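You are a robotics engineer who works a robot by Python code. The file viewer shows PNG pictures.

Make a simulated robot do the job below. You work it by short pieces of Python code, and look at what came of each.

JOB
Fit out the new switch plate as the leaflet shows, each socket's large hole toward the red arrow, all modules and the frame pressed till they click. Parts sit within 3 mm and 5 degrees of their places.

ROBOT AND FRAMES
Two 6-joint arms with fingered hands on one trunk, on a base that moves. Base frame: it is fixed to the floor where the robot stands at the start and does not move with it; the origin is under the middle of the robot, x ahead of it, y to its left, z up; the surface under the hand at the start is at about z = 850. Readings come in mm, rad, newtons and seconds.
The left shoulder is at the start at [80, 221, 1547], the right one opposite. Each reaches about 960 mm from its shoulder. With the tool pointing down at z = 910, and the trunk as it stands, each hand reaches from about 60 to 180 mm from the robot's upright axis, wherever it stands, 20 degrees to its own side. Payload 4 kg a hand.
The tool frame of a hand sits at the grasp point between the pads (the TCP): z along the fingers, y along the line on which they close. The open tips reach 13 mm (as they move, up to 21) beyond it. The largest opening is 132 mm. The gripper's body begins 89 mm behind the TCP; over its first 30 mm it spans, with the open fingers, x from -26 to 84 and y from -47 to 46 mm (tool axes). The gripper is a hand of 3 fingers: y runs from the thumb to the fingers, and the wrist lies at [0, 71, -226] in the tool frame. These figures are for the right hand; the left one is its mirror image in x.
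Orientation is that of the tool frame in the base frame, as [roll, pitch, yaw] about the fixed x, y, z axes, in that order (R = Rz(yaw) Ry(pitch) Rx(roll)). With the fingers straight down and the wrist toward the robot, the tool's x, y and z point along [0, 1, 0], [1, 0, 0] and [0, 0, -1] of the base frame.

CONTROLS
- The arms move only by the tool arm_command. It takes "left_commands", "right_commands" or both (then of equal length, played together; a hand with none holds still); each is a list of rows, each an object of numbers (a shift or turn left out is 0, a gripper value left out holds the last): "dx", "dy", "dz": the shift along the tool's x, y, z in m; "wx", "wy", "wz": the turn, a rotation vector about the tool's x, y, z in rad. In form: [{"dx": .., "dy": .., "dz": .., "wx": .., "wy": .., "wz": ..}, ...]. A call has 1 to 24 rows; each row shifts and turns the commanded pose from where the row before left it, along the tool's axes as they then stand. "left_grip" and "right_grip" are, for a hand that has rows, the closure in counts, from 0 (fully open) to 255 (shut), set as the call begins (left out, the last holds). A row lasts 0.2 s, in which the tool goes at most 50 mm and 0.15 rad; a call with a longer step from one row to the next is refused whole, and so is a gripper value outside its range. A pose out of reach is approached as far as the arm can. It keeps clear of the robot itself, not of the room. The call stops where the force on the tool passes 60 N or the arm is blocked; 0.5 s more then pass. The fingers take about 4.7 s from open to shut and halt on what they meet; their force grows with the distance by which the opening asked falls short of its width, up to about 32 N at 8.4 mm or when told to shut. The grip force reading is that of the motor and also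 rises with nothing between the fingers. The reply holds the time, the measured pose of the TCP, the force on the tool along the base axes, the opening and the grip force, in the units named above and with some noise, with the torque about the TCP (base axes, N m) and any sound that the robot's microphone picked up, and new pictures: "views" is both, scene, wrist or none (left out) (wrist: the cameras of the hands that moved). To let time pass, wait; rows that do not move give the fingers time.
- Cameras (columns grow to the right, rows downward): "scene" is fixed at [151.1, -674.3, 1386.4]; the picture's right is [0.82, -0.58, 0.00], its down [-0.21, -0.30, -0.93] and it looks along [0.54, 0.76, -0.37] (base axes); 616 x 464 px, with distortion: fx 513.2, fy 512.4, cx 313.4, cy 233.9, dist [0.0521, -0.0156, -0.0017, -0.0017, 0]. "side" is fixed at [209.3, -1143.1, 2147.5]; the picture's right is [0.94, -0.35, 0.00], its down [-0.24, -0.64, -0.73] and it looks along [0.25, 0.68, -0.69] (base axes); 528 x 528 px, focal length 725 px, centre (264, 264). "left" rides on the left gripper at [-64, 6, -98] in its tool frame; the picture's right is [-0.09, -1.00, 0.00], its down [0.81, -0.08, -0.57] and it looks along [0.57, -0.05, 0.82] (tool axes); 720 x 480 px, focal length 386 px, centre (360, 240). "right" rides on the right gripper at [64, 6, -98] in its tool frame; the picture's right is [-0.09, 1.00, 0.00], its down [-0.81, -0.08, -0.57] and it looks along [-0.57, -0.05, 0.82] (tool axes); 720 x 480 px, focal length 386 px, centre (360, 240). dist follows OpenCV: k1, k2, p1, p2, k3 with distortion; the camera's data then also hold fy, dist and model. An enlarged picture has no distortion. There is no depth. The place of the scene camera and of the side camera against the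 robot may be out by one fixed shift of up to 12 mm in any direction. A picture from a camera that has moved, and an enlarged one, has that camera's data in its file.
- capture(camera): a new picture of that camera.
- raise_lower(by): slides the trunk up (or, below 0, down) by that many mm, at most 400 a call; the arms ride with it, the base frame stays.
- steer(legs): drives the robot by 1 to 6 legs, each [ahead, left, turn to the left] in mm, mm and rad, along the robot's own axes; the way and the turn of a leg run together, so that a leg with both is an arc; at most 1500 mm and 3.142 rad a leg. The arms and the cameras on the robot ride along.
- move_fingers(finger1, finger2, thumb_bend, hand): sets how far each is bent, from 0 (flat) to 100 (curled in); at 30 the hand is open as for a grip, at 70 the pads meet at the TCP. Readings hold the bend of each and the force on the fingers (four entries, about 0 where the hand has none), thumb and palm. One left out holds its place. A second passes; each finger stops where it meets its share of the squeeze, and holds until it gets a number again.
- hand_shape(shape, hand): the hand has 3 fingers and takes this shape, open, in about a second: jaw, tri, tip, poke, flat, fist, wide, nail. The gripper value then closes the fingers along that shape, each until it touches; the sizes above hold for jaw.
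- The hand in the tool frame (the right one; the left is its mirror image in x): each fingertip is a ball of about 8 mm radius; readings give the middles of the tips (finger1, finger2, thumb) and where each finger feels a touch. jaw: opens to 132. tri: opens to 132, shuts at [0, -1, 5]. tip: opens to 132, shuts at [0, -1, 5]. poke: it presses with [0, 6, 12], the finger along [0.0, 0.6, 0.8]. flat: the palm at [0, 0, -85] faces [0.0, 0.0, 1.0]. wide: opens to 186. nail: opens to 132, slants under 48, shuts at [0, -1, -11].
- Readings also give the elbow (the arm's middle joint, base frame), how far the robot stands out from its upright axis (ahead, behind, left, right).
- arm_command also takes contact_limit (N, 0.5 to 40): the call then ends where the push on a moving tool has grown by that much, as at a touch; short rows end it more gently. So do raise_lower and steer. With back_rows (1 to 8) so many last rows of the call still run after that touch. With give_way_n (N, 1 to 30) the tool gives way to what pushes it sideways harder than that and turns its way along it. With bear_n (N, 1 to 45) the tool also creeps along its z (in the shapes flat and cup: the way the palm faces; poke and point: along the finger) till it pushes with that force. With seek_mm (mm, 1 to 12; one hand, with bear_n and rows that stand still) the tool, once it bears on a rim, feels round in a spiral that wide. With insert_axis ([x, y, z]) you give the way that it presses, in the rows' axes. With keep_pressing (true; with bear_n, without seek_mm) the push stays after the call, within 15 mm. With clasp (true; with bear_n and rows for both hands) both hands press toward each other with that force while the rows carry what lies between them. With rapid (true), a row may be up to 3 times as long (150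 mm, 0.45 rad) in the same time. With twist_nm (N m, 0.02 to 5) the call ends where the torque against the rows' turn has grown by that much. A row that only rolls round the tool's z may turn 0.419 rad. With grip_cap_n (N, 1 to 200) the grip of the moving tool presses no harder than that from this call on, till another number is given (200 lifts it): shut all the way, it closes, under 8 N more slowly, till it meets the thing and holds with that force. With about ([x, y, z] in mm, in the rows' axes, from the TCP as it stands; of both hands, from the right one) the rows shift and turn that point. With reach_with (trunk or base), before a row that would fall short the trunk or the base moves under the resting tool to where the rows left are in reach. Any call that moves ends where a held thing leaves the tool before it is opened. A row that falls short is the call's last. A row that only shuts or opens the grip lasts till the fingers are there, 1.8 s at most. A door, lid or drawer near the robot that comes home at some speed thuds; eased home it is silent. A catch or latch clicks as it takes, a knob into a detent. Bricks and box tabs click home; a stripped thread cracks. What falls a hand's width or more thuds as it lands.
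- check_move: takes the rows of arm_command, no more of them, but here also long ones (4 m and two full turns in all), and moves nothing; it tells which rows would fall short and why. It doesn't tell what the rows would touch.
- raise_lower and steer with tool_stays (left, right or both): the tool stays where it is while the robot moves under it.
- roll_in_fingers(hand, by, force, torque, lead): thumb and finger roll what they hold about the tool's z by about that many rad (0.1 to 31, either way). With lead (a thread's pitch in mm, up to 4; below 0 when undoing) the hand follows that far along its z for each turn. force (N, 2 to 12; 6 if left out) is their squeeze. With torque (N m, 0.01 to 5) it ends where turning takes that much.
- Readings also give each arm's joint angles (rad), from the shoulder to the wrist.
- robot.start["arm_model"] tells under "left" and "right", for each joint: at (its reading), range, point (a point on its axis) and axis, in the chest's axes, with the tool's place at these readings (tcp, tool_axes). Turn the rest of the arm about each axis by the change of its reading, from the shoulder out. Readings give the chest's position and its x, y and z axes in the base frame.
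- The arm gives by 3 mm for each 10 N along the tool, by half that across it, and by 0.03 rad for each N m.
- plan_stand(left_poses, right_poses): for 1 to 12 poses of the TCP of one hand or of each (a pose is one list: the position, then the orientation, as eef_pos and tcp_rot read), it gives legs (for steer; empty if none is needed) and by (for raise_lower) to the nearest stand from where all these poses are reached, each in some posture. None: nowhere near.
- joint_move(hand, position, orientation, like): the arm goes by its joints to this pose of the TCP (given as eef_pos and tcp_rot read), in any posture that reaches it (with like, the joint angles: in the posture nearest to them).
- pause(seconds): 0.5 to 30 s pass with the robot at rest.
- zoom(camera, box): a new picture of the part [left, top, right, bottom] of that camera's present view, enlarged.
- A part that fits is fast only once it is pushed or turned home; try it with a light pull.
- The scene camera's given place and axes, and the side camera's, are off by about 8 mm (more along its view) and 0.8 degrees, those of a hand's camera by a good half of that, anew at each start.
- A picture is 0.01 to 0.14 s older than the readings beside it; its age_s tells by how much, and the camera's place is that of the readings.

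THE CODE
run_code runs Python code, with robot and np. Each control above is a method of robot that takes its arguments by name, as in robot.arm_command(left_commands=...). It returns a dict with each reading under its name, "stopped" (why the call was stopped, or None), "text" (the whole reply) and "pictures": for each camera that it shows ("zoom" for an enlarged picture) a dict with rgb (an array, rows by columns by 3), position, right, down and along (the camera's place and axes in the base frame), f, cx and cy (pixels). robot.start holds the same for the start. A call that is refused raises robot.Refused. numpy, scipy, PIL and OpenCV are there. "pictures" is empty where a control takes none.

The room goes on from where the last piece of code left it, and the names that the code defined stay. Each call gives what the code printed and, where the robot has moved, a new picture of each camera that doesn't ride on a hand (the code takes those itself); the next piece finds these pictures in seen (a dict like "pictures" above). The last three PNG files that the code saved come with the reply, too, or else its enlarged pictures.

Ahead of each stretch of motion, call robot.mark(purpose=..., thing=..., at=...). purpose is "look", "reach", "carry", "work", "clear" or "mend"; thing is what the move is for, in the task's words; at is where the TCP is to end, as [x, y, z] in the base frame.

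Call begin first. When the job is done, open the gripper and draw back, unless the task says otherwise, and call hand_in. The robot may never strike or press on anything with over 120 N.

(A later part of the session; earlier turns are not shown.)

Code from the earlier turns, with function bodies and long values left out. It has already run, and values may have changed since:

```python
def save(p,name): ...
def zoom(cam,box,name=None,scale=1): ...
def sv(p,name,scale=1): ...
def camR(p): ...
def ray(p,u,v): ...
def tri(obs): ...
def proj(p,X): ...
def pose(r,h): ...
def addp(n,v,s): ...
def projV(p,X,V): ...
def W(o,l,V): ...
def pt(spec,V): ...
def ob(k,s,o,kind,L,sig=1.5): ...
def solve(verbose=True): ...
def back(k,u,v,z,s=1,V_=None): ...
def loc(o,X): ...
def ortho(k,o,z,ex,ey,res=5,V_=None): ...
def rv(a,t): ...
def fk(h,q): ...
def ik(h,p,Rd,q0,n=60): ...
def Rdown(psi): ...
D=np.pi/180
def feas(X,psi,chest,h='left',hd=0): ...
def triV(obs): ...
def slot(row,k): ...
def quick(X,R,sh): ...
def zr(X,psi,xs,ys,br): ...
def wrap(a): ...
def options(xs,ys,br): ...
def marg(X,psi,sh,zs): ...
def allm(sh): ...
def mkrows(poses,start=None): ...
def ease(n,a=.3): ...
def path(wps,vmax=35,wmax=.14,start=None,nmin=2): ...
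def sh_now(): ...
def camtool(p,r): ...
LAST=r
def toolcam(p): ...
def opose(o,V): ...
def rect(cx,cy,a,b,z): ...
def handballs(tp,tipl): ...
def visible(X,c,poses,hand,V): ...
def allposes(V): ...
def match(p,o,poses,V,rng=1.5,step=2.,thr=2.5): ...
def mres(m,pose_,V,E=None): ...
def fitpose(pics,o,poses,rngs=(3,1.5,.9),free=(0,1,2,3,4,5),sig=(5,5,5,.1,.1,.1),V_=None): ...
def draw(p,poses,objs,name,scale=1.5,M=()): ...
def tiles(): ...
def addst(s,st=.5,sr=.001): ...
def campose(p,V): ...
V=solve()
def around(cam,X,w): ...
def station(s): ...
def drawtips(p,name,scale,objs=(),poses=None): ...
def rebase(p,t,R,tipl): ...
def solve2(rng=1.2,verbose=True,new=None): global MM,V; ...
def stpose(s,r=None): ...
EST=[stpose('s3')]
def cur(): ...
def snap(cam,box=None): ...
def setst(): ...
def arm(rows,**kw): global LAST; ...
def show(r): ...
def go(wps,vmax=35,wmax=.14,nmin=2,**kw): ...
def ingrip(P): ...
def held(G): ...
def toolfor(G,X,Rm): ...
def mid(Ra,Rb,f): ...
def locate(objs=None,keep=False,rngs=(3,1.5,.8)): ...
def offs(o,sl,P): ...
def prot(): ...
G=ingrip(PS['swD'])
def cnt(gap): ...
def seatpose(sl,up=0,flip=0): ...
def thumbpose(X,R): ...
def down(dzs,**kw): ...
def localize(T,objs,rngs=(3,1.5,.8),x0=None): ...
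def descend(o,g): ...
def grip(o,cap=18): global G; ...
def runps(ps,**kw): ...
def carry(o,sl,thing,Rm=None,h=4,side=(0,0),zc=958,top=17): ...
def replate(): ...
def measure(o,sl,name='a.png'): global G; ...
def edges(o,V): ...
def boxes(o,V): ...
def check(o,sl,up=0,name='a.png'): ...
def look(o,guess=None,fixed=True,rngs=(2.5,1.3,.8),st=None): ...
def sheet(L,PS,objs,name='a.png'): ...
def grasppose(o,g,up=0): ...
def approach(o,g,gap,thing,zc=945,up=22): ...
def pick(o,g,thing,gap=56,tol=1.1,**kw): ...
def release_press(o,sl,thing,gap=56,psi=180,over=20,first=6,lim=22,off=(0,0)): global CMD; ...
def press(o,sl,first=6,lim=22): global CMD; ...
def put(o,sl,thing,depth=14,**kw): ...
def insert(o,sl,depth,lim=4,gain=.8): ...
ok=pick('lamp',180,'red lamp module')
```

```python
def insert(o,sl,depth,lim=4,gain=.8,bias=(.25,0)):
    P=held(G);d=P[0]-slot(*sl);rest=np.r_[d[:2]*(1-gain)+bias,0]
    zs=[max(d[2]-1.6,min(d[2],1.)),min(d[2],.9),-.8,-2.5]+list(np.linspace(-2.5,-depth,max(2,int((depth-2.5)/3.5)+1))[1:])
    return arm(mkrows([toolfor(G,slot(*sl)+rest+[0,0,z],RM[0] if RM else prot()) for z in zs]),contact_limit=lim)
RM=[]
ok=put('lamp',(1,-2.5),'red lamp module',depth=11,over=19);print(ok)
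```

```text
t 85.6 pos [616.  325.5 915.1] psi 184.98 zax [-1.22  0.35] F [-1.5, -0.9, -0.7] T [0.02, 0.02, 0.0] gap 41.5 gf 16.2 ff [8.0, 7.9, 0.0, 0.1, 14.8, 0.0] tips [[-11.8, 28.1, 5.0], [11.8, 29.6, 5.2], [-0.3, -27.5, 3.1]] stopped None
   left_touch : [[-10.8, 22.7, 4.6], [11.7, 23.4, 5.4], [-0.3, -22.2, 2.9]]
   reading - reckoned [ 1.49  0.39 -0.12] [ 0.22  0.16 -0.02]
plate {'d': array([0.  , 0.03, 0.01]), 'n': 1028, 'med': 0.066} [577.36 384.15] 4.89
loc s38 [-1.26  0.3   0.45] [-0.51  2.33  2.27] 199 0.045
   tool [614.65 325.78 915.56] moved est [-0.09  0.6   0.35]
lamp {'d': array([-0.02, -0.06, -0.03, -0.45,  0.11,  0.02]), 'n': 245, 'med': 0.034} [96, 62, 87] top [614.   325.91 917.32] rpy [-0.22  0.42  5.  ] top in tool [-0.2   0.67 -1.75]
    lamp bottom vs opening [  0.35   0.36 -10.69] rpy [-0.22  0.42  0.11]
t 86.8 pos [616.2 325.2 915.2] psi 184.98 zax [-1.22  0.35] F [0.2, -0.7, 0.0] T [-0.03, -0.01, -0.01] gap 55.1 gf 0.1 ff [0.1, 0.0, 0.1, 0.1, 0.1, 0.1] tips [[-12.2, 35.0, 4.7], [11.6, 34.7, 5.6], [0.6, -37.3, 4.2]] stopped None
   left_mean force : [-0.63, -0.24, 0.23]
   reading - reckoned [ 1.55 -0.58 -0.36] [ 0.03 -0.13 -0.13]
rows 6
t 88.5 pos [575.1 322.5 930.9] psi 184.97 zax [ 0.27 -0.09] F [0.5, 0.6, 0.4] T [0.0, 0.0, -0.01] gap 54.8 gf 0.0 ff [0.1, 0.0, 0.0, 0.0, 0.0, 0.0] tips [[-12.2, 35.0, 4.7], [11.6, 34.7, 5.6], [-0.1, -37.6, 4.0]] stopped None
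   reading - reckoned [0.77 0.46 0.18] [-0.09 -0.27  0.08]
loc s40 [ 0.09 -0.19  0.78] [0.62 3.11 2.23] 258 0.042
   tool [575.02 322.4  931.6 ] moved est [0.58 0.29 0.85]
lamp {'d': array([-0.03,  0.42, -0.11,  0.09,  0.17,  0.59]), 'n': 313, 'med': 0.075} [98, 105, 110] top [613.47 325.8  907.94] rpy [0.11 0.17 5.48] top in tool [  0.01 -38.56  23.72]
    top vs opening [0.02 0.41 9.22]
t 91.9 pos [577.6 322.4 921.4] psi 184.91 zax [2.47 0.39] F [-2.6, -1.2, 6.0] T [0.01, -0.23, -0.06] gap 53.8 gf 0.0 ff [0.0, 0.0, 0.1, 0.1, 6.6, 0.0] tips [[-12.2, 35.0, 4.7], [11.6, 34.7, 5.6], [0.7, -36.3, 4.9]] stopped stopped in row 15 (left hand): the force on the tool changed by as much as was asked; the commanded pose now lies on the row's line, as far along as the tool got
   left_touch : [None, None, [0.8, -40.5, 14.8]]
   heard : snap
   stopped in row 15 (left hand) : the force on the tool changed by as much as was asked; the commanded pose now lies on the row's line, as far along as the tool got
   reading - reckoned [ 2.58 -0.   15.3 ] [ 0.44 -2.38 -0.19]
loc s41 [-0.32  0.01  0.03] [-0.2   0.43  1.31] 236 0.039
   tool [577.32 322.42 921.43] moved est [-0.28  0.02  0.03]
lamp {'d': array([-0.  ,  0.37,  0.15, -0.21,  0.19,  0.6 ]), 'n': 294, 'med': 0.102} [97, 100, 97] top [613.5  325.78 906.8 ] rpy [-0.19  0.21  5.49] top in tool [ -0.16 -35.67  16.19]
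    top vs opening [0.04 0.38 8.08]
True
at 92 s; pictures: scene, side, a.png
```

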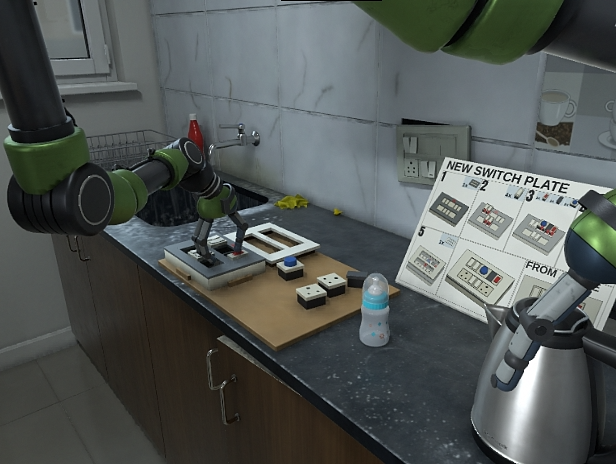

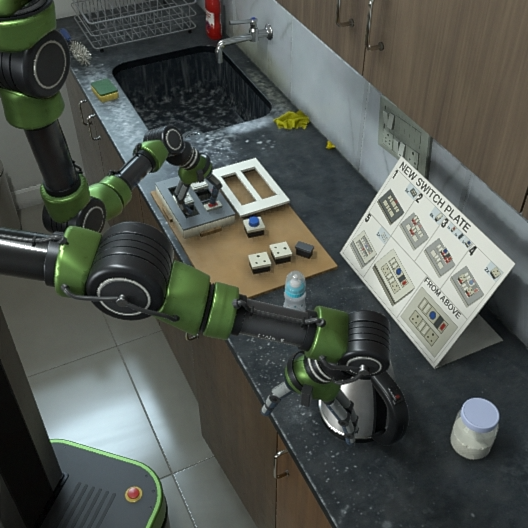

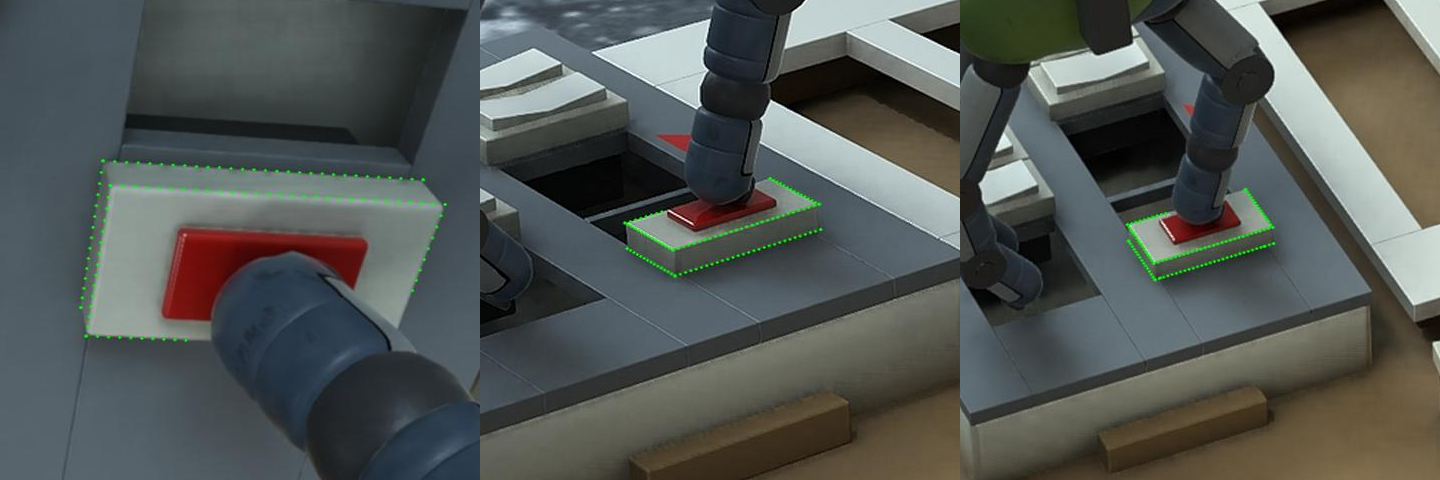

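```python
GOFF={'blank':(1.8,3.3,1.2,1.5)}
def grasppose(o,g,up=0):
    ox,oy,oz,tl=GOFF.get(o,(0,.3,.7,0));R=Rdown(V[o+'_a']+g*D)@rv([1,0,0],-tl*D)
    return W(o,(0,0,V['hm']+up),V)-R@[ox,oy,oz],R
print(grasppose('blank',180)[1][:,1])
approach('blank',180,56,'blank module',up=17)
def clearance(o,tp=None):
    t,R=tp or cur();out=[];P=allposes(V)[o]
    for i,q in enumerate(np.array([[-12,35,5],[12,35,5],[0,-36.5,4]])):
        s=-1 if i==2 else 1;X=((q+np.linspace(0,20,41)[:,None]*[0,s*.48,-.877])@R.T+t-P[0])@P[1]
        out.append(min(np.linalg.norm(X-np.clip(X,lo,hi),axis=1).min() for lo,hi in boxes(o,V))-(9 if i==2 else 8))
    return np.array(out)
for o in('blank','soB'): print(o,clearance(o,grasppose('blank',180)))
p=snap('left');drawtips(p,'a.png',1.3,list(allposes(V)))
```

```text
[-0.67  0.74  0.03]
rows 12
t 94.9 pos [791.7 101.1 912.8] psi 132.22 zax [-0.25  1.21] F [1.1, 0.4, -0.5] T [0.0, -0.03, 0.02] gap 55.3 gf 0.1 ff [0.1, 0.0, 0.0, 0.0, 0.0, 0.0] tips [[-12.2, 35.0, 4.7], [11.6, 34.7, 5.6], [0.2, -37.2, 4.4]] stopped None
   reading - reckoned [1.35 1.34 2.37] [ 0.1  -0.76  0.01]
loc s42 [ 0.76  0.13 -0.37] [-1.25  0.65  0.44] 160 0.082
   tool [792.42 101.09 912.52] moved est [1.87 1.13 1.73]
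   module top in tool [ 4.42  3.37 20.22]
blank [1.53 1.33 8.26]
soB [16.24 -0.01 60.69]
at 95 s; pictures: scene, side, a.png
```

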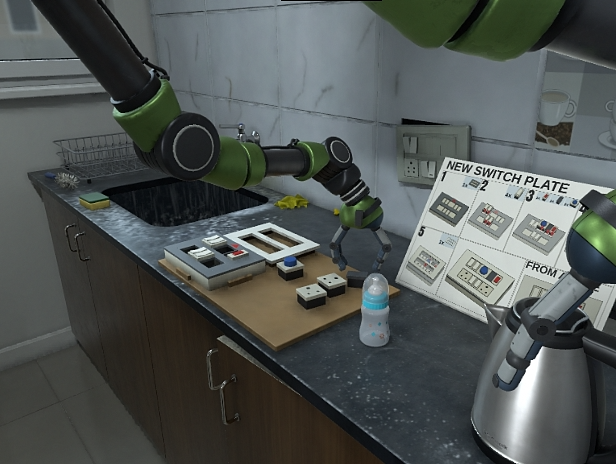

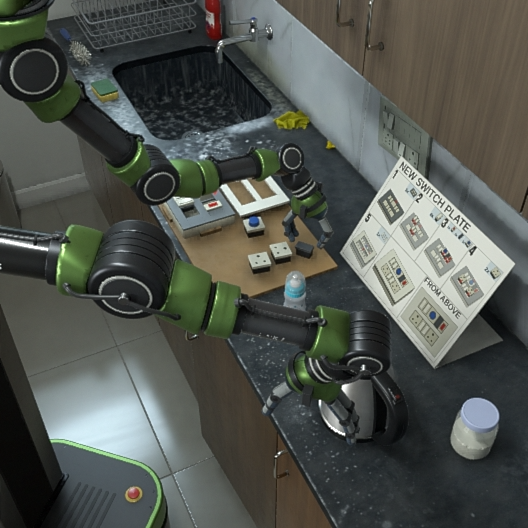

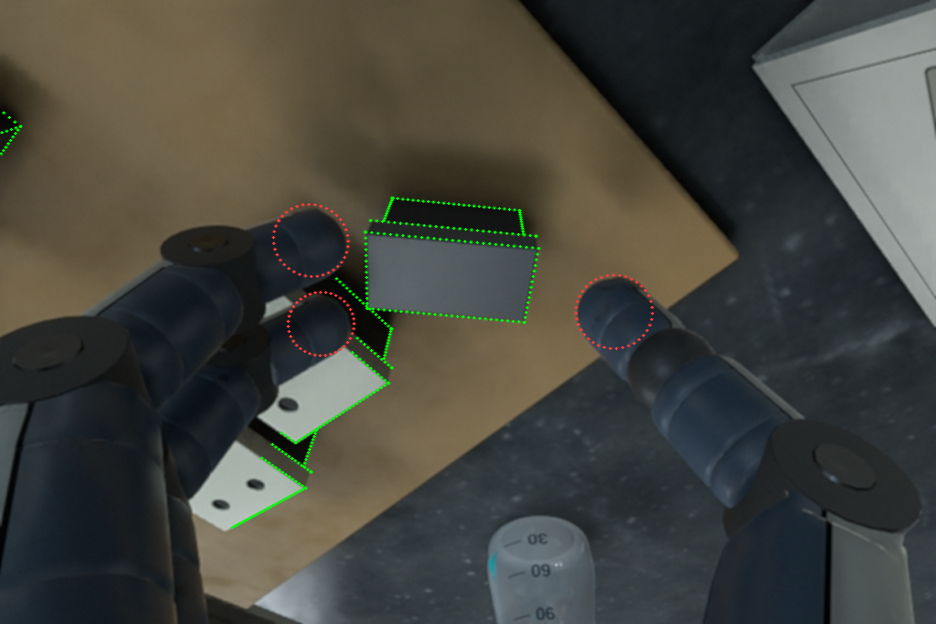

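```python
GOFF['blank']=(1.7,3.5,1.2,1.5)
r=go([grasppose('blank',180)],vmax=5,contact_limit=3)
locate(['blank']);t,R=cur();print(R.T@(W('blank',(0,0,V['hm']),V)-t),clearance('blank'),clearance('soB'))
PS,L=look('soB');sheet(L,PS,['soB','blank'])
```

```text
rows 6
t 96.5 pos [790.2  99.1 896.7] psi 132.21 zax [-0.89  1.41] F [0.0, -0.1, 0.9] T [0.05, 0.01, 0.0] gap 55.3 gf 0.0 ff [0.0, 0.1, 0.1, 0.0, 0.0, 0.1] tips [[-12.2, 35.0, 4.7], [11.6, 34.7, 5.6], [0.2, -37.2, 4.4]] stopped None
   reading - reckoned [-0.21 -0.44  3.27] [ 0.29 -0.12  0.01]
loc s43 [ 0.7   2.25 -1.66] [-14.8    8.93   1.6 ] 87 0.124
   tool [790.09  99.82 896.13] moved est [-0.28  0.34  2.22]
[1.6  3.03 3.91] [1.7  1.51 8.05] [16.67  0.66 60.44]
soB {'d': array([-0.08, -0.22,  0.19,  0.09, -0.16,  0.  ]), 'n': 501, 'med': 0.071} [61, 208, 232] top [725.32 111.56 892.51] rpy [ 0.1  -0.15 -3.3 ] top in tool [39.97 52.16  5.32]
at 97 s; pictures: scene, side, a.png
```

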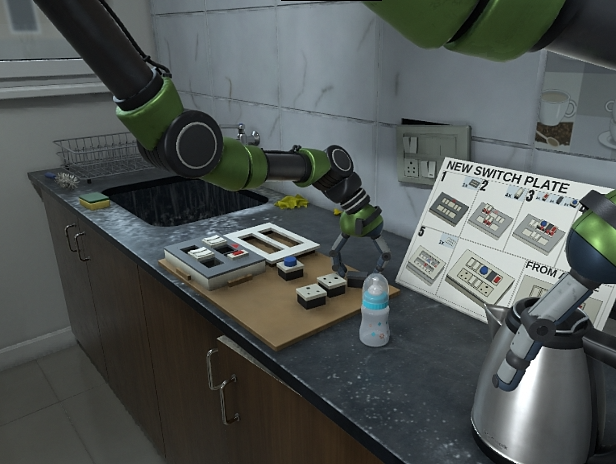

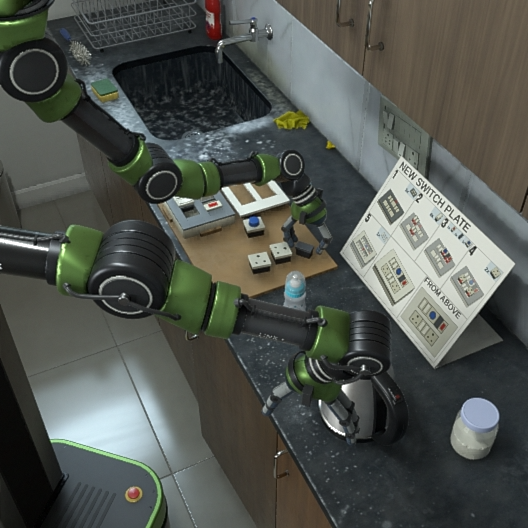

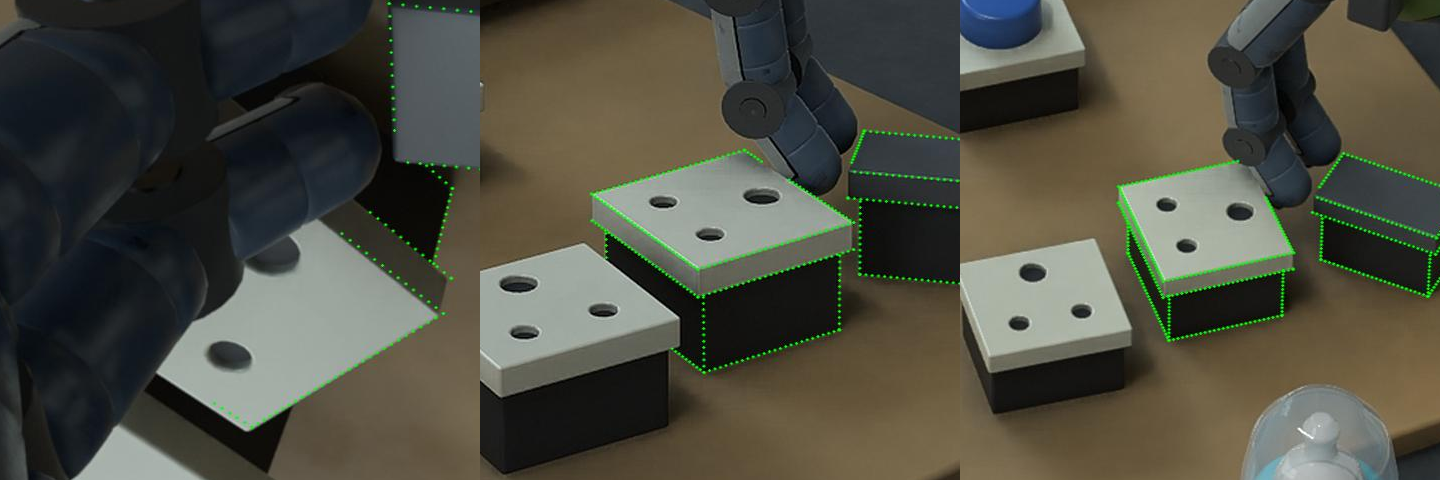

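```python
EST[0]=pose(LAST,'left');setst();locate(['blank','soA','soB'],rngs=(2,1.2,.8));t,R=cur();print(R.T@(W('blank',(0,0,V['hm']),V)-t),clearance('blank'),clearance('soB'))
GOFF['blank']=(1.7,3.8,1.2,1.5)
r=go([grasppose('blank',180)],vmax=5)
locate(['blank','soA','soB'],rngs=(2,1.2,.8));t,R=cur();e=R.T@(W('blank',(0,0,V['hm']),V)-t);print(e,clearance('blank'),clearance('soB'))
if abs(e[0])<2.3 and -.5<e[2]<2: grip('blank',16)
```

```text
loc s44 [-0.59  0.64 -1.39] [-3.29 -0.37  1.66] 157 0.086
   tool [789.72  99.34 895.45] moved est [-0.48  0.24 -1.25]
[1.06 3.14 3.21] [1.53 1.42 8.15] [16.11  0.08 60.21]
rows 2
t 97.2 pos [790.1 100.5 894.2] psi 132.19 zax [-1.35  0.98] F [0.4, -0.2, 0.7] T [0.01, 0.01, 0.02] gap 55.3 gf 0.0 ff [0.0, 0.1, 0.1, 0.0, 0.0, 0.0] tips [[-12.2, 35.0, 4.7], [11.6, 34.7, 5.6], [0.2, -37.2, 4.4]] stopped None
   reading - reckoned [-0.51  1.18  0.78] [-0.13  0.35  0.01]
loc s45 [ 0.42 -0.11 -0.75] [-4.73 -2.82  1.87] 158 0.084
   tool [790.88  99.84 893.54] moved est [0.35 0.34 0.  ]
[2.24 3.6  1.32] [1.33 1.   8.57] [16.68  0.49 61.23]
t 98.8 pos [790.1 100.5 894.1] psi 132.19 zax [-1.35  0.98] F [0.8, 0.8, -0.7] T [0.0, -0.01, -0.02] gap 41.6 gf 16.3 ff [7.4, 7.5, 0.0, 0.1, 15.2, 0.1] tips [[-12.3, 27.7, 5.6], [12.3, 28.0, 5.3], [0.5, -27.7, 3.4]] stopped None
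   left_mean force : [-0.25, -0.02, -0.27]
   left_touch : [[-8.8, 23.5, 5.1], [11.0, 22.8, 4.7], [-0.2, -21.9, 4.0]]
   reading - reckoned [-0.78  0.66  0.56] [ 0.27  0.16 -0.11]
blank {'d': array([ 0.52, -1.38,  0.96, -0.37, -0.45,  1.25]), 'n': 299, 'med': 0.07} [97, 99, 103] top [787.26  99.67 893.28] rpy [  0.08  -0.58 -46.55] top in tool [2.78 2.15 0.42]
at 99 s; pictures: scene, side, a.png
```

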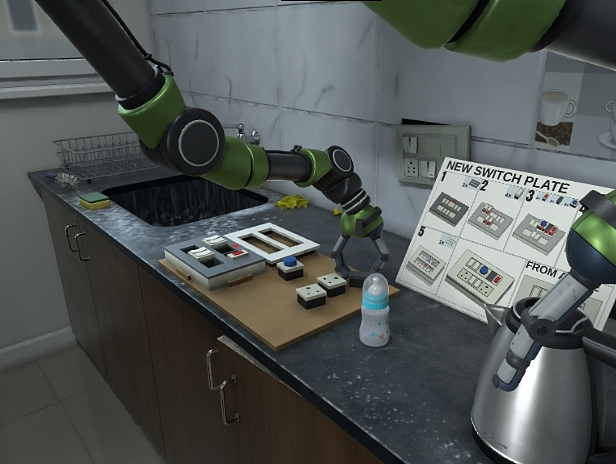

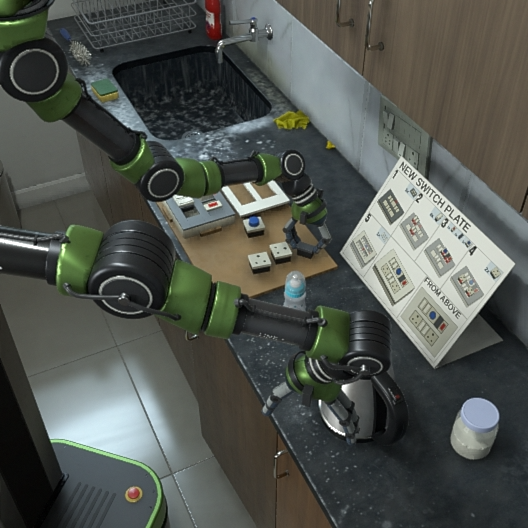

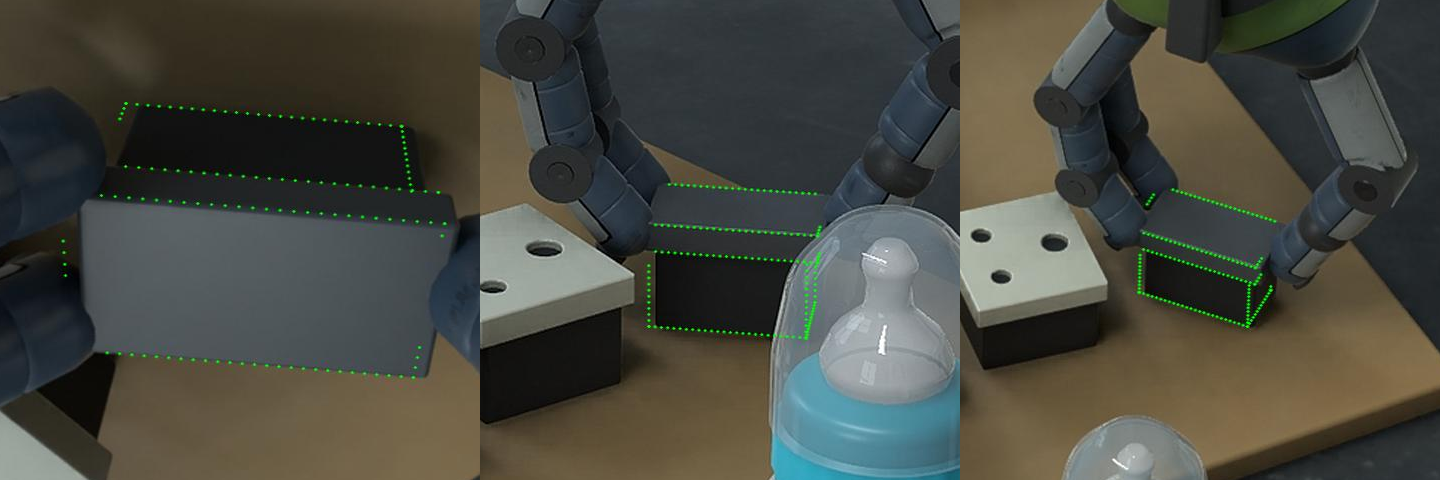

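```python
G=(G[0]-[0,1.9,0],G[1]);PS,L=look('blank',held(G),rngs=(1.5,.8));G=ingrip(PS['blank'])
r=carry('blank',(1,-1.5),'blank module',zc=955,top=15,side=(0,.3));d,e=measure('blank',(1,-1.5),'b.png')
for dep in(6,7,8,9,10,12): print(dep,clearance('swB',toolfor(G,slot(1,-1.5)-[0,0,dep],prot())))
```

```text
blank {'d': array([-0.03,  0.08,  0.07, -0.07, -0.07, -0.2 ]), 'n': 368, 'med': 0.086} [123, 112, 133] top [788.5   98.35 893.3 ] rpy [  0.08  -0.68 -46.75] top in tool [2.74 0.33 0.35]
rows 14
t 102.2 pos [614.2 350.3 933.1] psi 183.53 zax [-1.95 -0.52] F [-0.3, -0.3, -0.3] T [0.0, -0.05, -0.01] gap 41.2 gf 16.3 ff [7.4, 7.4, 0.0, 0.0, 15.2, 0.0] tips [[-12.3, 27.7, 5.6], [12.3, 28.0, 5.3], [0.5, -27.7, 3.4]] stopped None
   left_touch : [[-9.2, 23.9, 5.1], [10.7, 20.8, 4.4], [0.1, -21.2, 3.6]]
   reading - reckoned [ 2.68 -2.71  0.78] [ 0.09 -0.12 -0.38]
plate {'d': array([0.02, 0.04, 0.02]), 'n': 1002, 'med': 0.072} [577.38 384.19] 4.91
loc s47 [-1.16  0.45  0.06] [-0.55  2.06  2.34] 148 0.029
   tool [612.99 350.72 933.18] moved est [ 1.07 -1.89  0.74]
blank {'d': array([0.02, 0.22, 0.2 , 0.22, 0.01, 0.09]), 'n': 309, 'med': 0.097} [117, 93, 99] top [612.84 348.16 933.07] rpy [ 0.27 -0.01  4.73] top in tool [2.54 0.31 0.15]
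    blank bottom vs opening [ 1.26 -1.82  5.05] rpy [ 0.27 -0.01 -0.18]
6 [ 3.18 17.19 68.69]
7 [ 2.59 16.73 68.57]
8 [ 2.06 16.3  68.46]
9 [ 1.6  15.91 68.36]
10 [ 1.13 15.55 68.27]
12 [-0.46 14.95 68.14]
at 102 s; pictures: scene, side, b.png
```

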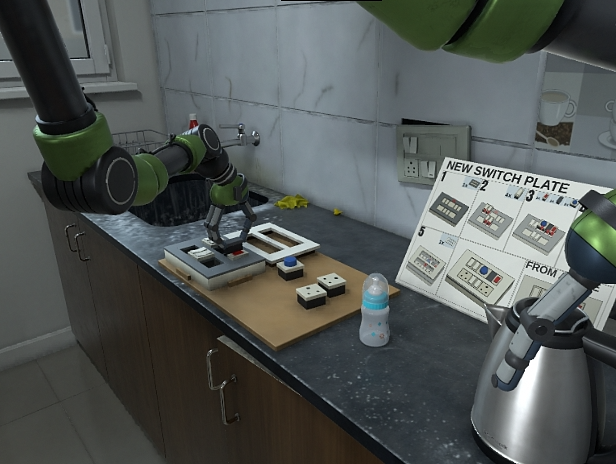

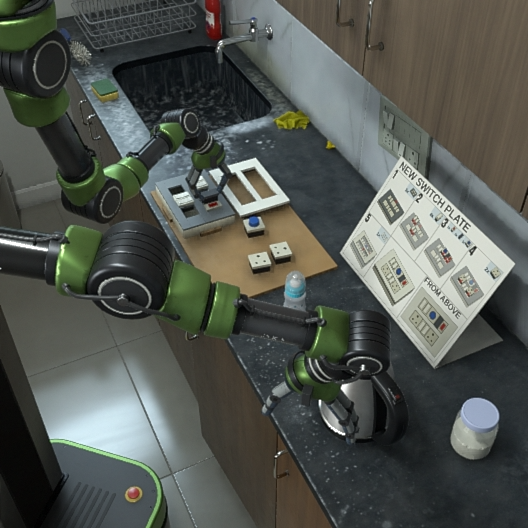

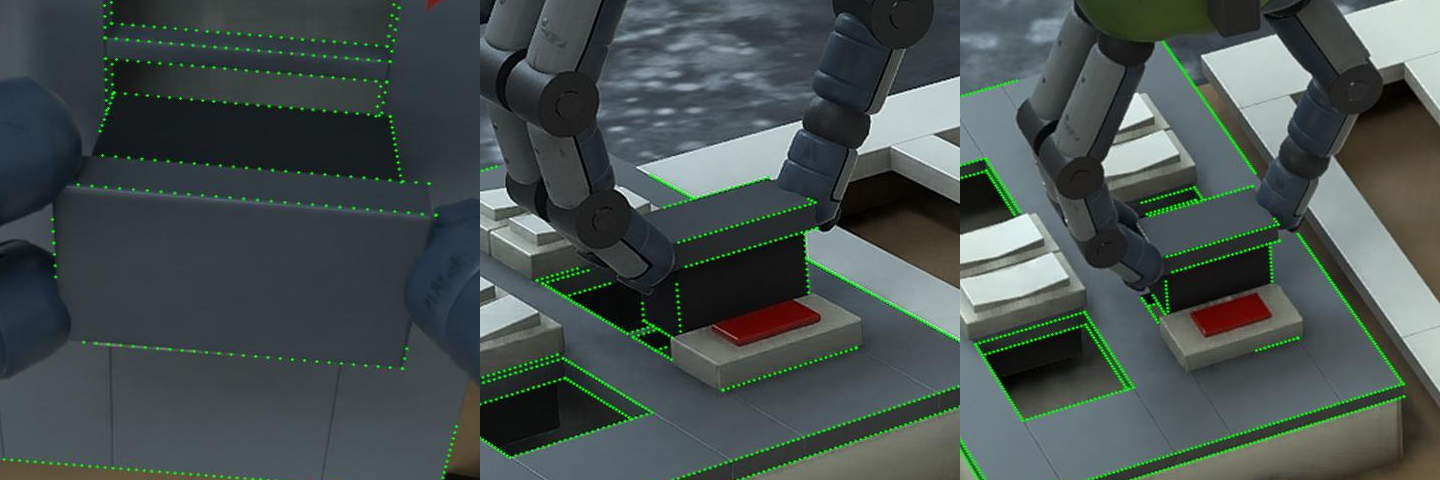

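```python
ok=put('blank',(1,-1.5),'blank module',depth=8.5,over=18,psi=191,first=6);print(ok)
```

```text
t 103.9 pos [612.7 353.6 920.6] psi 184.04 zax [-2.12 -0.55] F [0.3, -1.8, -0.4] T [-0.07, -0.04, -0.03] gap 41.2 gf 16.3 ff [7.1, 7.8, 0.1, 0.1, 15.1, 0.0] tips [[-12.3, 27.7, 5.6], [12.3, 28.0, 5.3], [0.5, -27.7, 3.4]] stopped None
   left_touch : [[-9.3, 23.2, 5.5], [11.0, 23.0, 5.0], [-0.4, -21.7, 3.8]]
   reading - reckoned [0.61 1.38 0.99] [0.29 0.07 0.2 ]
plate {'d': array([-0.  ,  0.02,  0.  ]), 'n': 982, 'med': 0.071} [577.37 384.2 ] 4.92
loc s48 [-1.2   0.33 -0.1 ] [-1.44  0.68  0.26] 151 0.032
   tool [611.45 353.79 920.58] moved est [-0.73  1.36  0.82]
blank {'d': array([ 0.  , -0.2 ,  0.15, -1.58, -0.25, -0.14]), 'n': 256, 'med': 0.099} [94, 78, 84] top [611.3  351.16 920.62] rpy [-1.38 -0.02  4.99] top in tool [ 2.62  0.33 -0.  ]
    blank bottom vs opening [-0.    0.44 -7.38] rpy [-1.38 -0.02  0.07]
t 105.2 pos [612.4 354.1 920.4] psi 184.04 zax [-2.12 -0.55] F [-0.3, 0.2, -0.6] T [-0.03, -0.01, 0.01] gap 55.5 gf 0.0 ff [0.0, 0.0, 0.1, 0.0, 0.1, 0.0] tips [[-12.3, 34.6, 4.6], [12.4, 36.0, 4.7], [-0.4, -36.3, 4.0]] stopped None
   left_mean force : [0.32, -0.46, 0.17]
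   reading - reckoned [ 0.95  0.31 -0.18] [ 0.08 -0.04 -0.02]
rows 5
t 106.7 pos [576.6 340.5 928.7] psi 195.80 zax [ 0.06 -0.1 ] F [-0.1, -0.1, -0.7] T [0.01, 0.01, 0.01] gap 55.4 gf 0.1 ff [0.0, 0.0, 0.0, 0.0, 0.0, 0.0] tips [[-12.3, 34.6, 4.6], [12.4, 36.0, 4.7], [-0.4, -36.3, 4.0]] stopped None
   reading - reckoned [ 2.02  0.98 -1.02] [-0.1  -0.06 -0.11]
loc s50 [-1.67 -0.06  1.08] [0.57 1.93 1.94] 204 0.039
   tool [574.86 340.54 929.7 ] moved est [-0.02  0.88  0.14]
blank {'d': array([ 0.37, -0.03, -0.6 ,  3.62,  0.67,  0.44]), 'n': 234, 'med': 0.1} [78, 75, 81] top [611.84 349.72 907.44] rpy [3.66 0.34 5.37] top in tool [  1.29 -38.1   22.22]
    top vs opening [ 0.39 -0.34  8.72]
t 110.3 pos [577.6 341.1 919. ] psi 195.68 zax [2.54 0.83] F [-2.4, -2.3, 7.7] T [0.03, -0.21, -0.05] gap 53.0 gf 0.0 ff [0.0, 0.0, 0.0, 0.0, 6.6, 0.0] tips [[-12.3, 34.6, 4.6], [12.4, 36.0, 4.7], [0.1, -35.7, 5.0]] stopped stopped in row 15 (left hand): the force on the tool changed by as much as was asked; the commanded pose now lies on the row's line, as far along as the tool got
   left_touch : [None, None, [1.1, -39.0, 15.2]]
   heard : snap
   stopped in row 15 (left hand) : the force on the tool changed by as much as was asked; the commanded pose now lies on the row's line, as far along as the tool got
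   reading - reckoned [ 2.74  0.56 14.8 ] [ 0.91 -2.58 -0.23]
loc s51 [-0.2  -0.19 -0.01] [-0.01  0.68  0.67] 196 0.031
   tool [577.38 340.93 918.97] moved est [-0.22 -0.17 -0.03]
blank {'d': array([ 0.1 , -0.23,  0.17,  0.99,  0.25,  0.14]), 'n': 198, 'med': 0.12} [64, 59, 75] top [611.53 349.72 906.82] rpy [1.01 0.16 5.06] top in tool [  0.83 -34.66  13.76]
    top vs opening [ 0.09 -0.31  8.1 ]
True
at 110 s; pictures: scene, side, a.png
```

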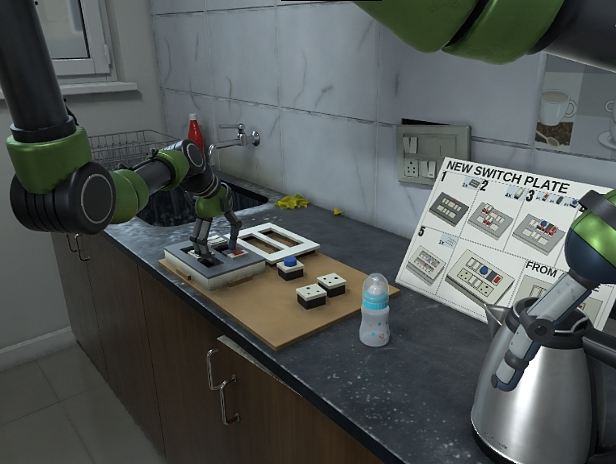

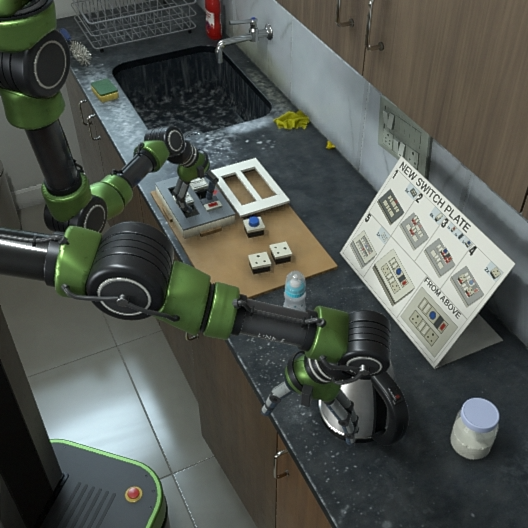

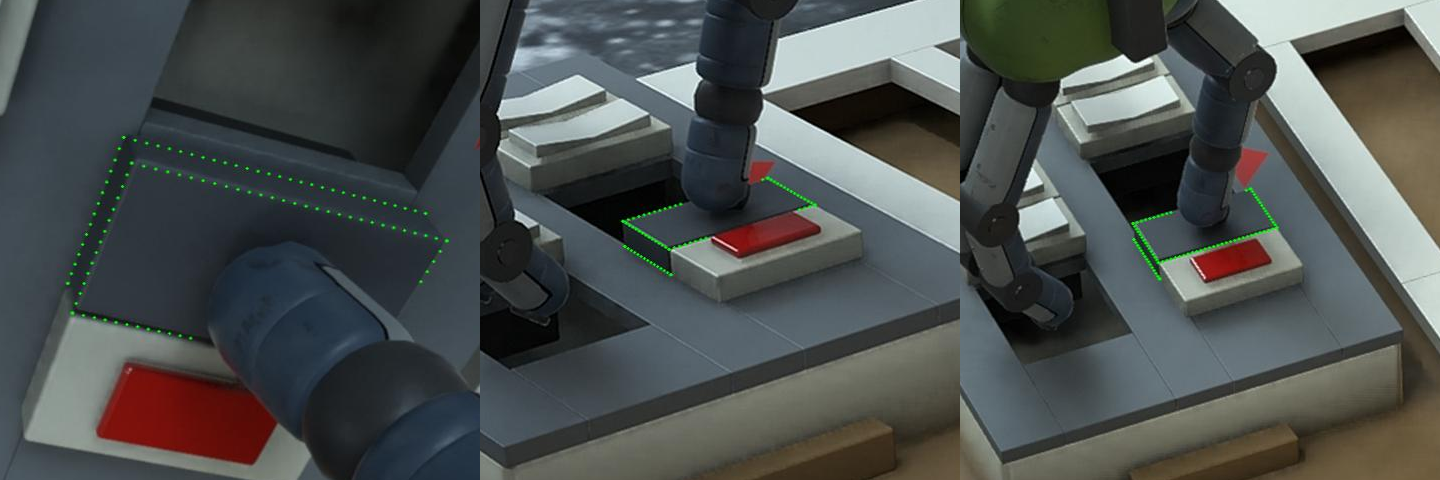

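```python
V['dim_a']-=np.pi;GOFF['dim']=(0,.3,1.1,1.)
ok=pick('dim',180,'dimmer module',tol=3)
if ok:
    r=carry('dim',(1,0),'dimmer module',zc=954,top=17);d,e=measure('dim',(1,0),'b.png')
    for dep in(5,6,7,8,9): print(dep,[clearance(k,toolfor(G,slot(1,0)-[0,0,dep],prot())) for k in('swA','swB')])
```

```text
rows 17
t 114.2 pos [696.7 231.4 918.1] psi 86.31 zax [0.47 1.09] F [0.9, 1.2, 0.2] T [-0.01, 0.05, 0.01] gap 55.3 gf 0.1 ff [0.0, 0.0, 0.0, 0.1, 0.0, 0.1] tips [[-12.3, 34.6, 4.6], [12.4, 36.0, 4.7], [0.3, -37.4, 3.7]] stopped None
   reading - reckoned [0.62 1.85 2.69] [ 0.1  -0.41  0.04]
loc s52 [-0.66 -0.82 -0.39] [ 2.1   1.61 -0.18] 285 0.072
   tool [695.88 230.8  917.81] moved est [-0.29  0.97  1.99]
   module top in tool [-0.14 -1.46 25.47]
rows 4
t 115.5 pos [698.2 229.  893.6] psi 86.19 zax [0.42 1.1 ] F [-0.3, -1.3, 0.5] T [0.02, 0.0, 0.01] gap 55.3 gf 0.2 ff [0.0, 0.0, 0.0, 0.0, 0.0, 0.0] tips [[-12.3, 34.6, 4.6], [12.4, 36.0, 4.7], [0.3, -37.4, 3.7]] stopped None
   reading - reckoned [ 2.12 -0.55  0.19] [ 0.1  -0.35 -0.08]
loc s53 [ 0.18  0.55 -0.83] [ 0.05 -0.34  3.19] 289 0.076
   tool [698.41 229.35 892.75] moved est [ 2.02 -0.12 -0.69]
   module top in tool [2.34 0.36 0.42]
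t 116.7 pos [698.3 228.8 893.4] psi 86.19 zax [0.42 1.1 ] F [-0.1, 0.5, -0.1] T [0.01, -0.02, 0.01] gap 41.7 gf 15.5 ff [7.2, 6.9, 0.0, 0.0, 14.2, 0.1] tips [[-12.0, 27.9, 5.0], [11.7, 29.2, 5.0], [-0.6, -27.6, 3.0]] stopped None
   left_mean force : [-0.22, 0.07, -0.2]
   left_touch : [[-12.0, 23.1, 5.1], [11.9, 23.2, 4.5], [-0.2, -22.5, 4.1]]
   reading - reckoned [-0.11 -0.55  0.65] [-0.    0.02 -0.18]
dim {'d': array([-0.07,  0.13,  0.71, -0.73, -0.08, -0.1 ]), 'n': 395, 'med': 0.074} [93, 150, 152] top [696.03 230.05 893.03] rpy [  0.13  -0.72 -93.84] top in tool [ 2.41  0.63 -0.19]
rows 19
t 121.0 pos [611.4 390.4 933.5] psi 184.92 zax [-1.87 -0.05] F [0.8, -0.3, -0.1] T [-0.01, 0.02, 0.01] gap 41.1 gf 15.9 ff [7.5, 7.1, 0.0, 0.1, 14.5, 0.1] tips [[-12.0, 27.9, 5.0], [12.1, 27.6, 4.7], [0.3, -27.9, 4.4]] stopped None
   left_touch : [[-10.3, 23.2, 4.9], [11.9, 23.0, 4.3], [-0.1, -21.8, 4.5]]
   reading - reckoned [2.74 1.08 1.69] [-0.12  0.01 -0.15]
plate {'d': array([0.01, 0.19, 0.01]), 'n': 976, 'med': 0.066} [577.39 384.39] 4.93
loc s55 [-2.38 -0.48 -0.09] [0.02 0.34 1.35] 183 0.023
   tool [609.07 389.93 933.41] moved est [0.   0.45 1.35]
dim {'d': array([ 0.17, -0.04, -0.15,  0.49,  0.2 ,  0.04]), 'n': 377, 'med': 0.069} [124, 108, 145] top [608.85 387.4  933.47] rpy [0.39 0.19 4.88] top in tool [ 2.51  0.45 -0.05]
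    dim bottom vs opening [0.52 0.49 5.46] rpy [ 0.39  0.19 -0.05]
5 [array([ 3.52,  8.57, 68.13]), array([11.98,  3.6 , 68.4 ])]
6 [array([ 2.88,  7.82, 67.99]), array([11.38,  2.97, 68.27])]
7 [array([ 2.29,  7.1 , 67.86]), array([10.83,  2.39, 68.14])]
8 [array([ 1.76,  6.42, 67.74]), array([10.31,  1.89, 68.03])]
9 [array([ 1.3 ,  5.77, 67.64]), array([ 9.83,  1.44, 67.93])]
at 121 s; pictures: scene, side, a.png, b.png
```

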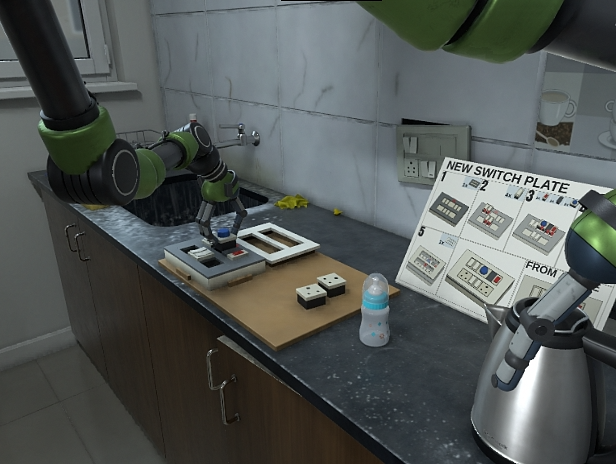

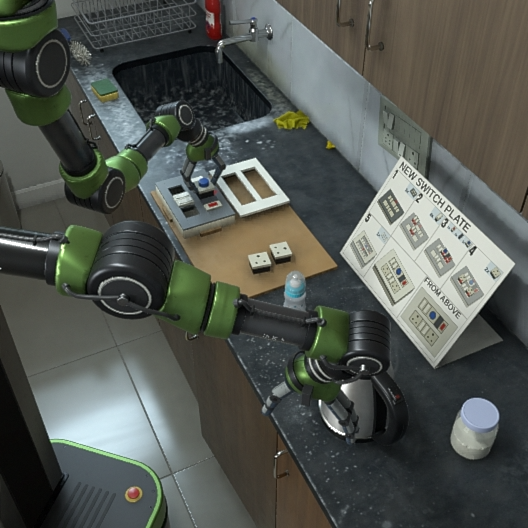

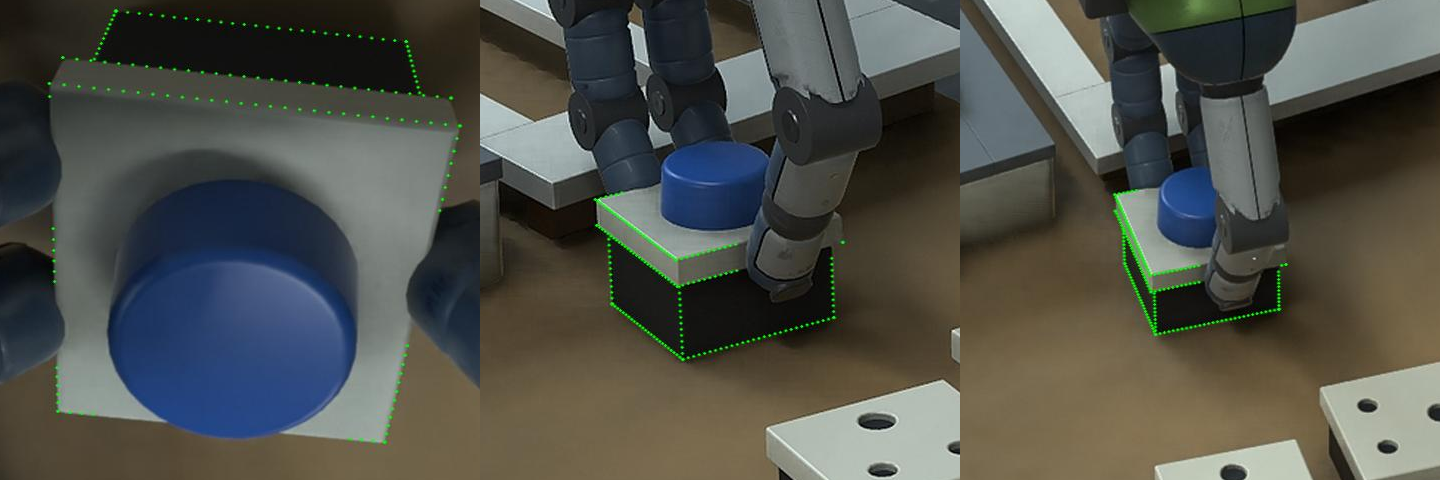

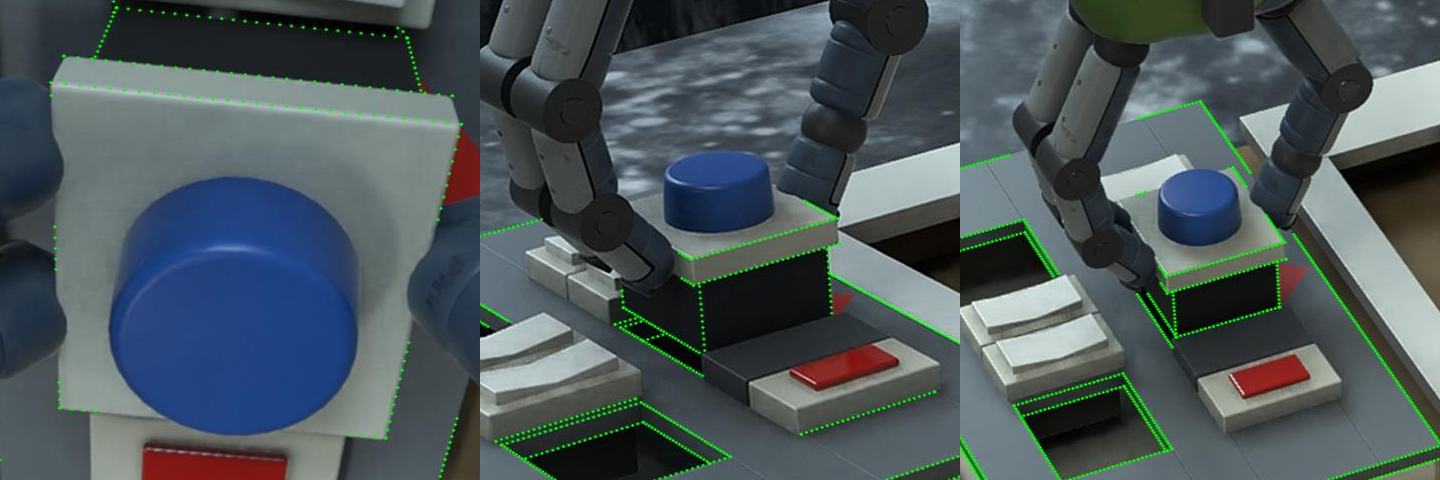

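```python
ok=put('dim',(1,0),'dimmer module',depth=8.5,over=31,first=6,lim=24);print(ok)
```

```text
t 122.5 pos [607.5 388.2 918. ] psi 185.02 zax [-1.55 -0.37] F [-0.4, -0.1, -0.3] T [-0.01, 0.0, -0.01] gap 41.0 gf 16.1 ff [7.6, 7.2, 0.0, 0.1, 14.6, 0.0] tips [[-12.0, 27.9, 5.0], [12.1, 27.6, 4.7], [0.3, -27.9, 4.4]] stopped None
   left_touch : [[-12.5, 22.8, 4.5], [12.3, 22.6, 5.0], [0.2, -21.4, 3.6]]
   reading - reckoned [-1.33 -1.5  -1.44] [ 0.05 -0.11 -0.01]
plate {'d': array([-0., -0.,  0.]), 'n': 961, 'med': 0.067} [577.39 384.39] 4.93
loc s56 [0.71 0.92 0.31] [-0.07  0.7  -0.86] 184 0.021
   tool [608.08 389.11 918.31] moved est [-0.55 -0.36 -0.91]
dim {'d': array([0.11, 0.07, 0.07, 0.12, 0.08, 0.03]), 'n': 260, 'med': 0.039} [96, 76, 88] top [607.97 386.64 918.45] rpy [ 0.17 -0.    4.9 ] top in tool [ 2.45  0.33 -0.12]
    dim bottom vs opening [-0.32 -0.3  -9.57] rpy [ 0.17 -0.   -0.03]
t 123.8 pos [607.4 388.  918. ] psi 185.02 zax [-1.55 -0.37] F [-0.5, 1.5, -0.2] T [0.0, 0.04, -0.03] gap 54.7 gf 0.0 ff [0.0, 0.0, 0.0, 0.0, 0.0, 0.0] tips [[-11.9, 35.1, 5.1], [12.5, 35.3, 4.9], [-0.2, -35.8, 3.9]] stopped None
   left_mean force : [-0.4, 0.12, -0.29]
   reading - reckoned [-0.68 -1.11 -0.31] [ 0.   -0.04  0.05]
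rows 6
t 125.3 pos [572.5 385.2 944.5] psi 184.97 zax [-0.14 -0.13] F [1.1, -0.6, -0.2] T [-0.01, 0.0, -0.03] gap 54.8 gf 0.0 ff [0.0, 0.0, 0.0, 0.0, 0.0, 0.0] tips [[-11.9, 35.1, 5.1], [12.5, 35.3, 4.9], [-0.2, -35.8, 3.9]] stopped None
   reading - reckoned [1.9  1.4  1.78] [-0.13  0.14  0.04]
loc s58 [-0.62 -1.01 -0.54] [ 0.42  2.25 -0.31] 205 0.03
   tool [571.63 384.23 943.91] moved est [0.75 0.22 0.92]
dim {'d': array([-0.05,  0.34, -0.21, -0.03,  0.25, -0.15]), 'n': 286, 'med': 0.048} [78, 104, 104] top [608.23 387.4  907.84] rpy [-0.01  0.25  4.79] top in tool [ -0.04 -36.9   35.89]
    top vs opening [0.   0.34 9.12]
t 129.1 pos [573.9 386.5 932. ] psi 184.74 zax [2.26 0.24] F [-2.4, -1.0, 6.5] T [-0.01, -0.22, -0.04] gap 55.0 gf 0.0 ff [0.0, 0.0, 0.0, 0.0, 6.3, 0.1] tips [[-11.9, 35.1, 5.1], [12.5, 35.3, 4.9], [-0.4, -38.3, 5.3]] stopped stopped in row 15 (left hand): the force on the tool changed by as much as was asked; the commanded pose now lies on the row's line, as far along as the tool got
   left_touch : [None, None, [0.8, -41.9, 14.4]]
   heard : snap
   stopped in row 15 (left hand) : the force on the tool changed by as much as was asked; the commanded pose now lies on the row's line, as far along as the tool got
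   reading - reckoned [ 2.27  2.27 13.59] [ 0.35 -2.52 -0.21]
loc s59 [-1.01 -0.63  0.25] [ 0.66 -0.27  0.23] 209 0.037
   tool [572.93 385.94 932.21] moved est [-0.97 -0.56  0.21]
dim {'d': array([ 0.06,  0.05, -0.01, -0.14,  0.18, -0.13]), 'n': 330, 'med': 0.054} [107, 105, 118] top [608.33 387.11 906.64] rpy [-0.12  0.19  4.8 ] top in tool [  1.81 -34.33  26.96]
    top vs opening [0.08 0.05 7.92]
True
at 129 s; pictures: scene, side, a.png
```

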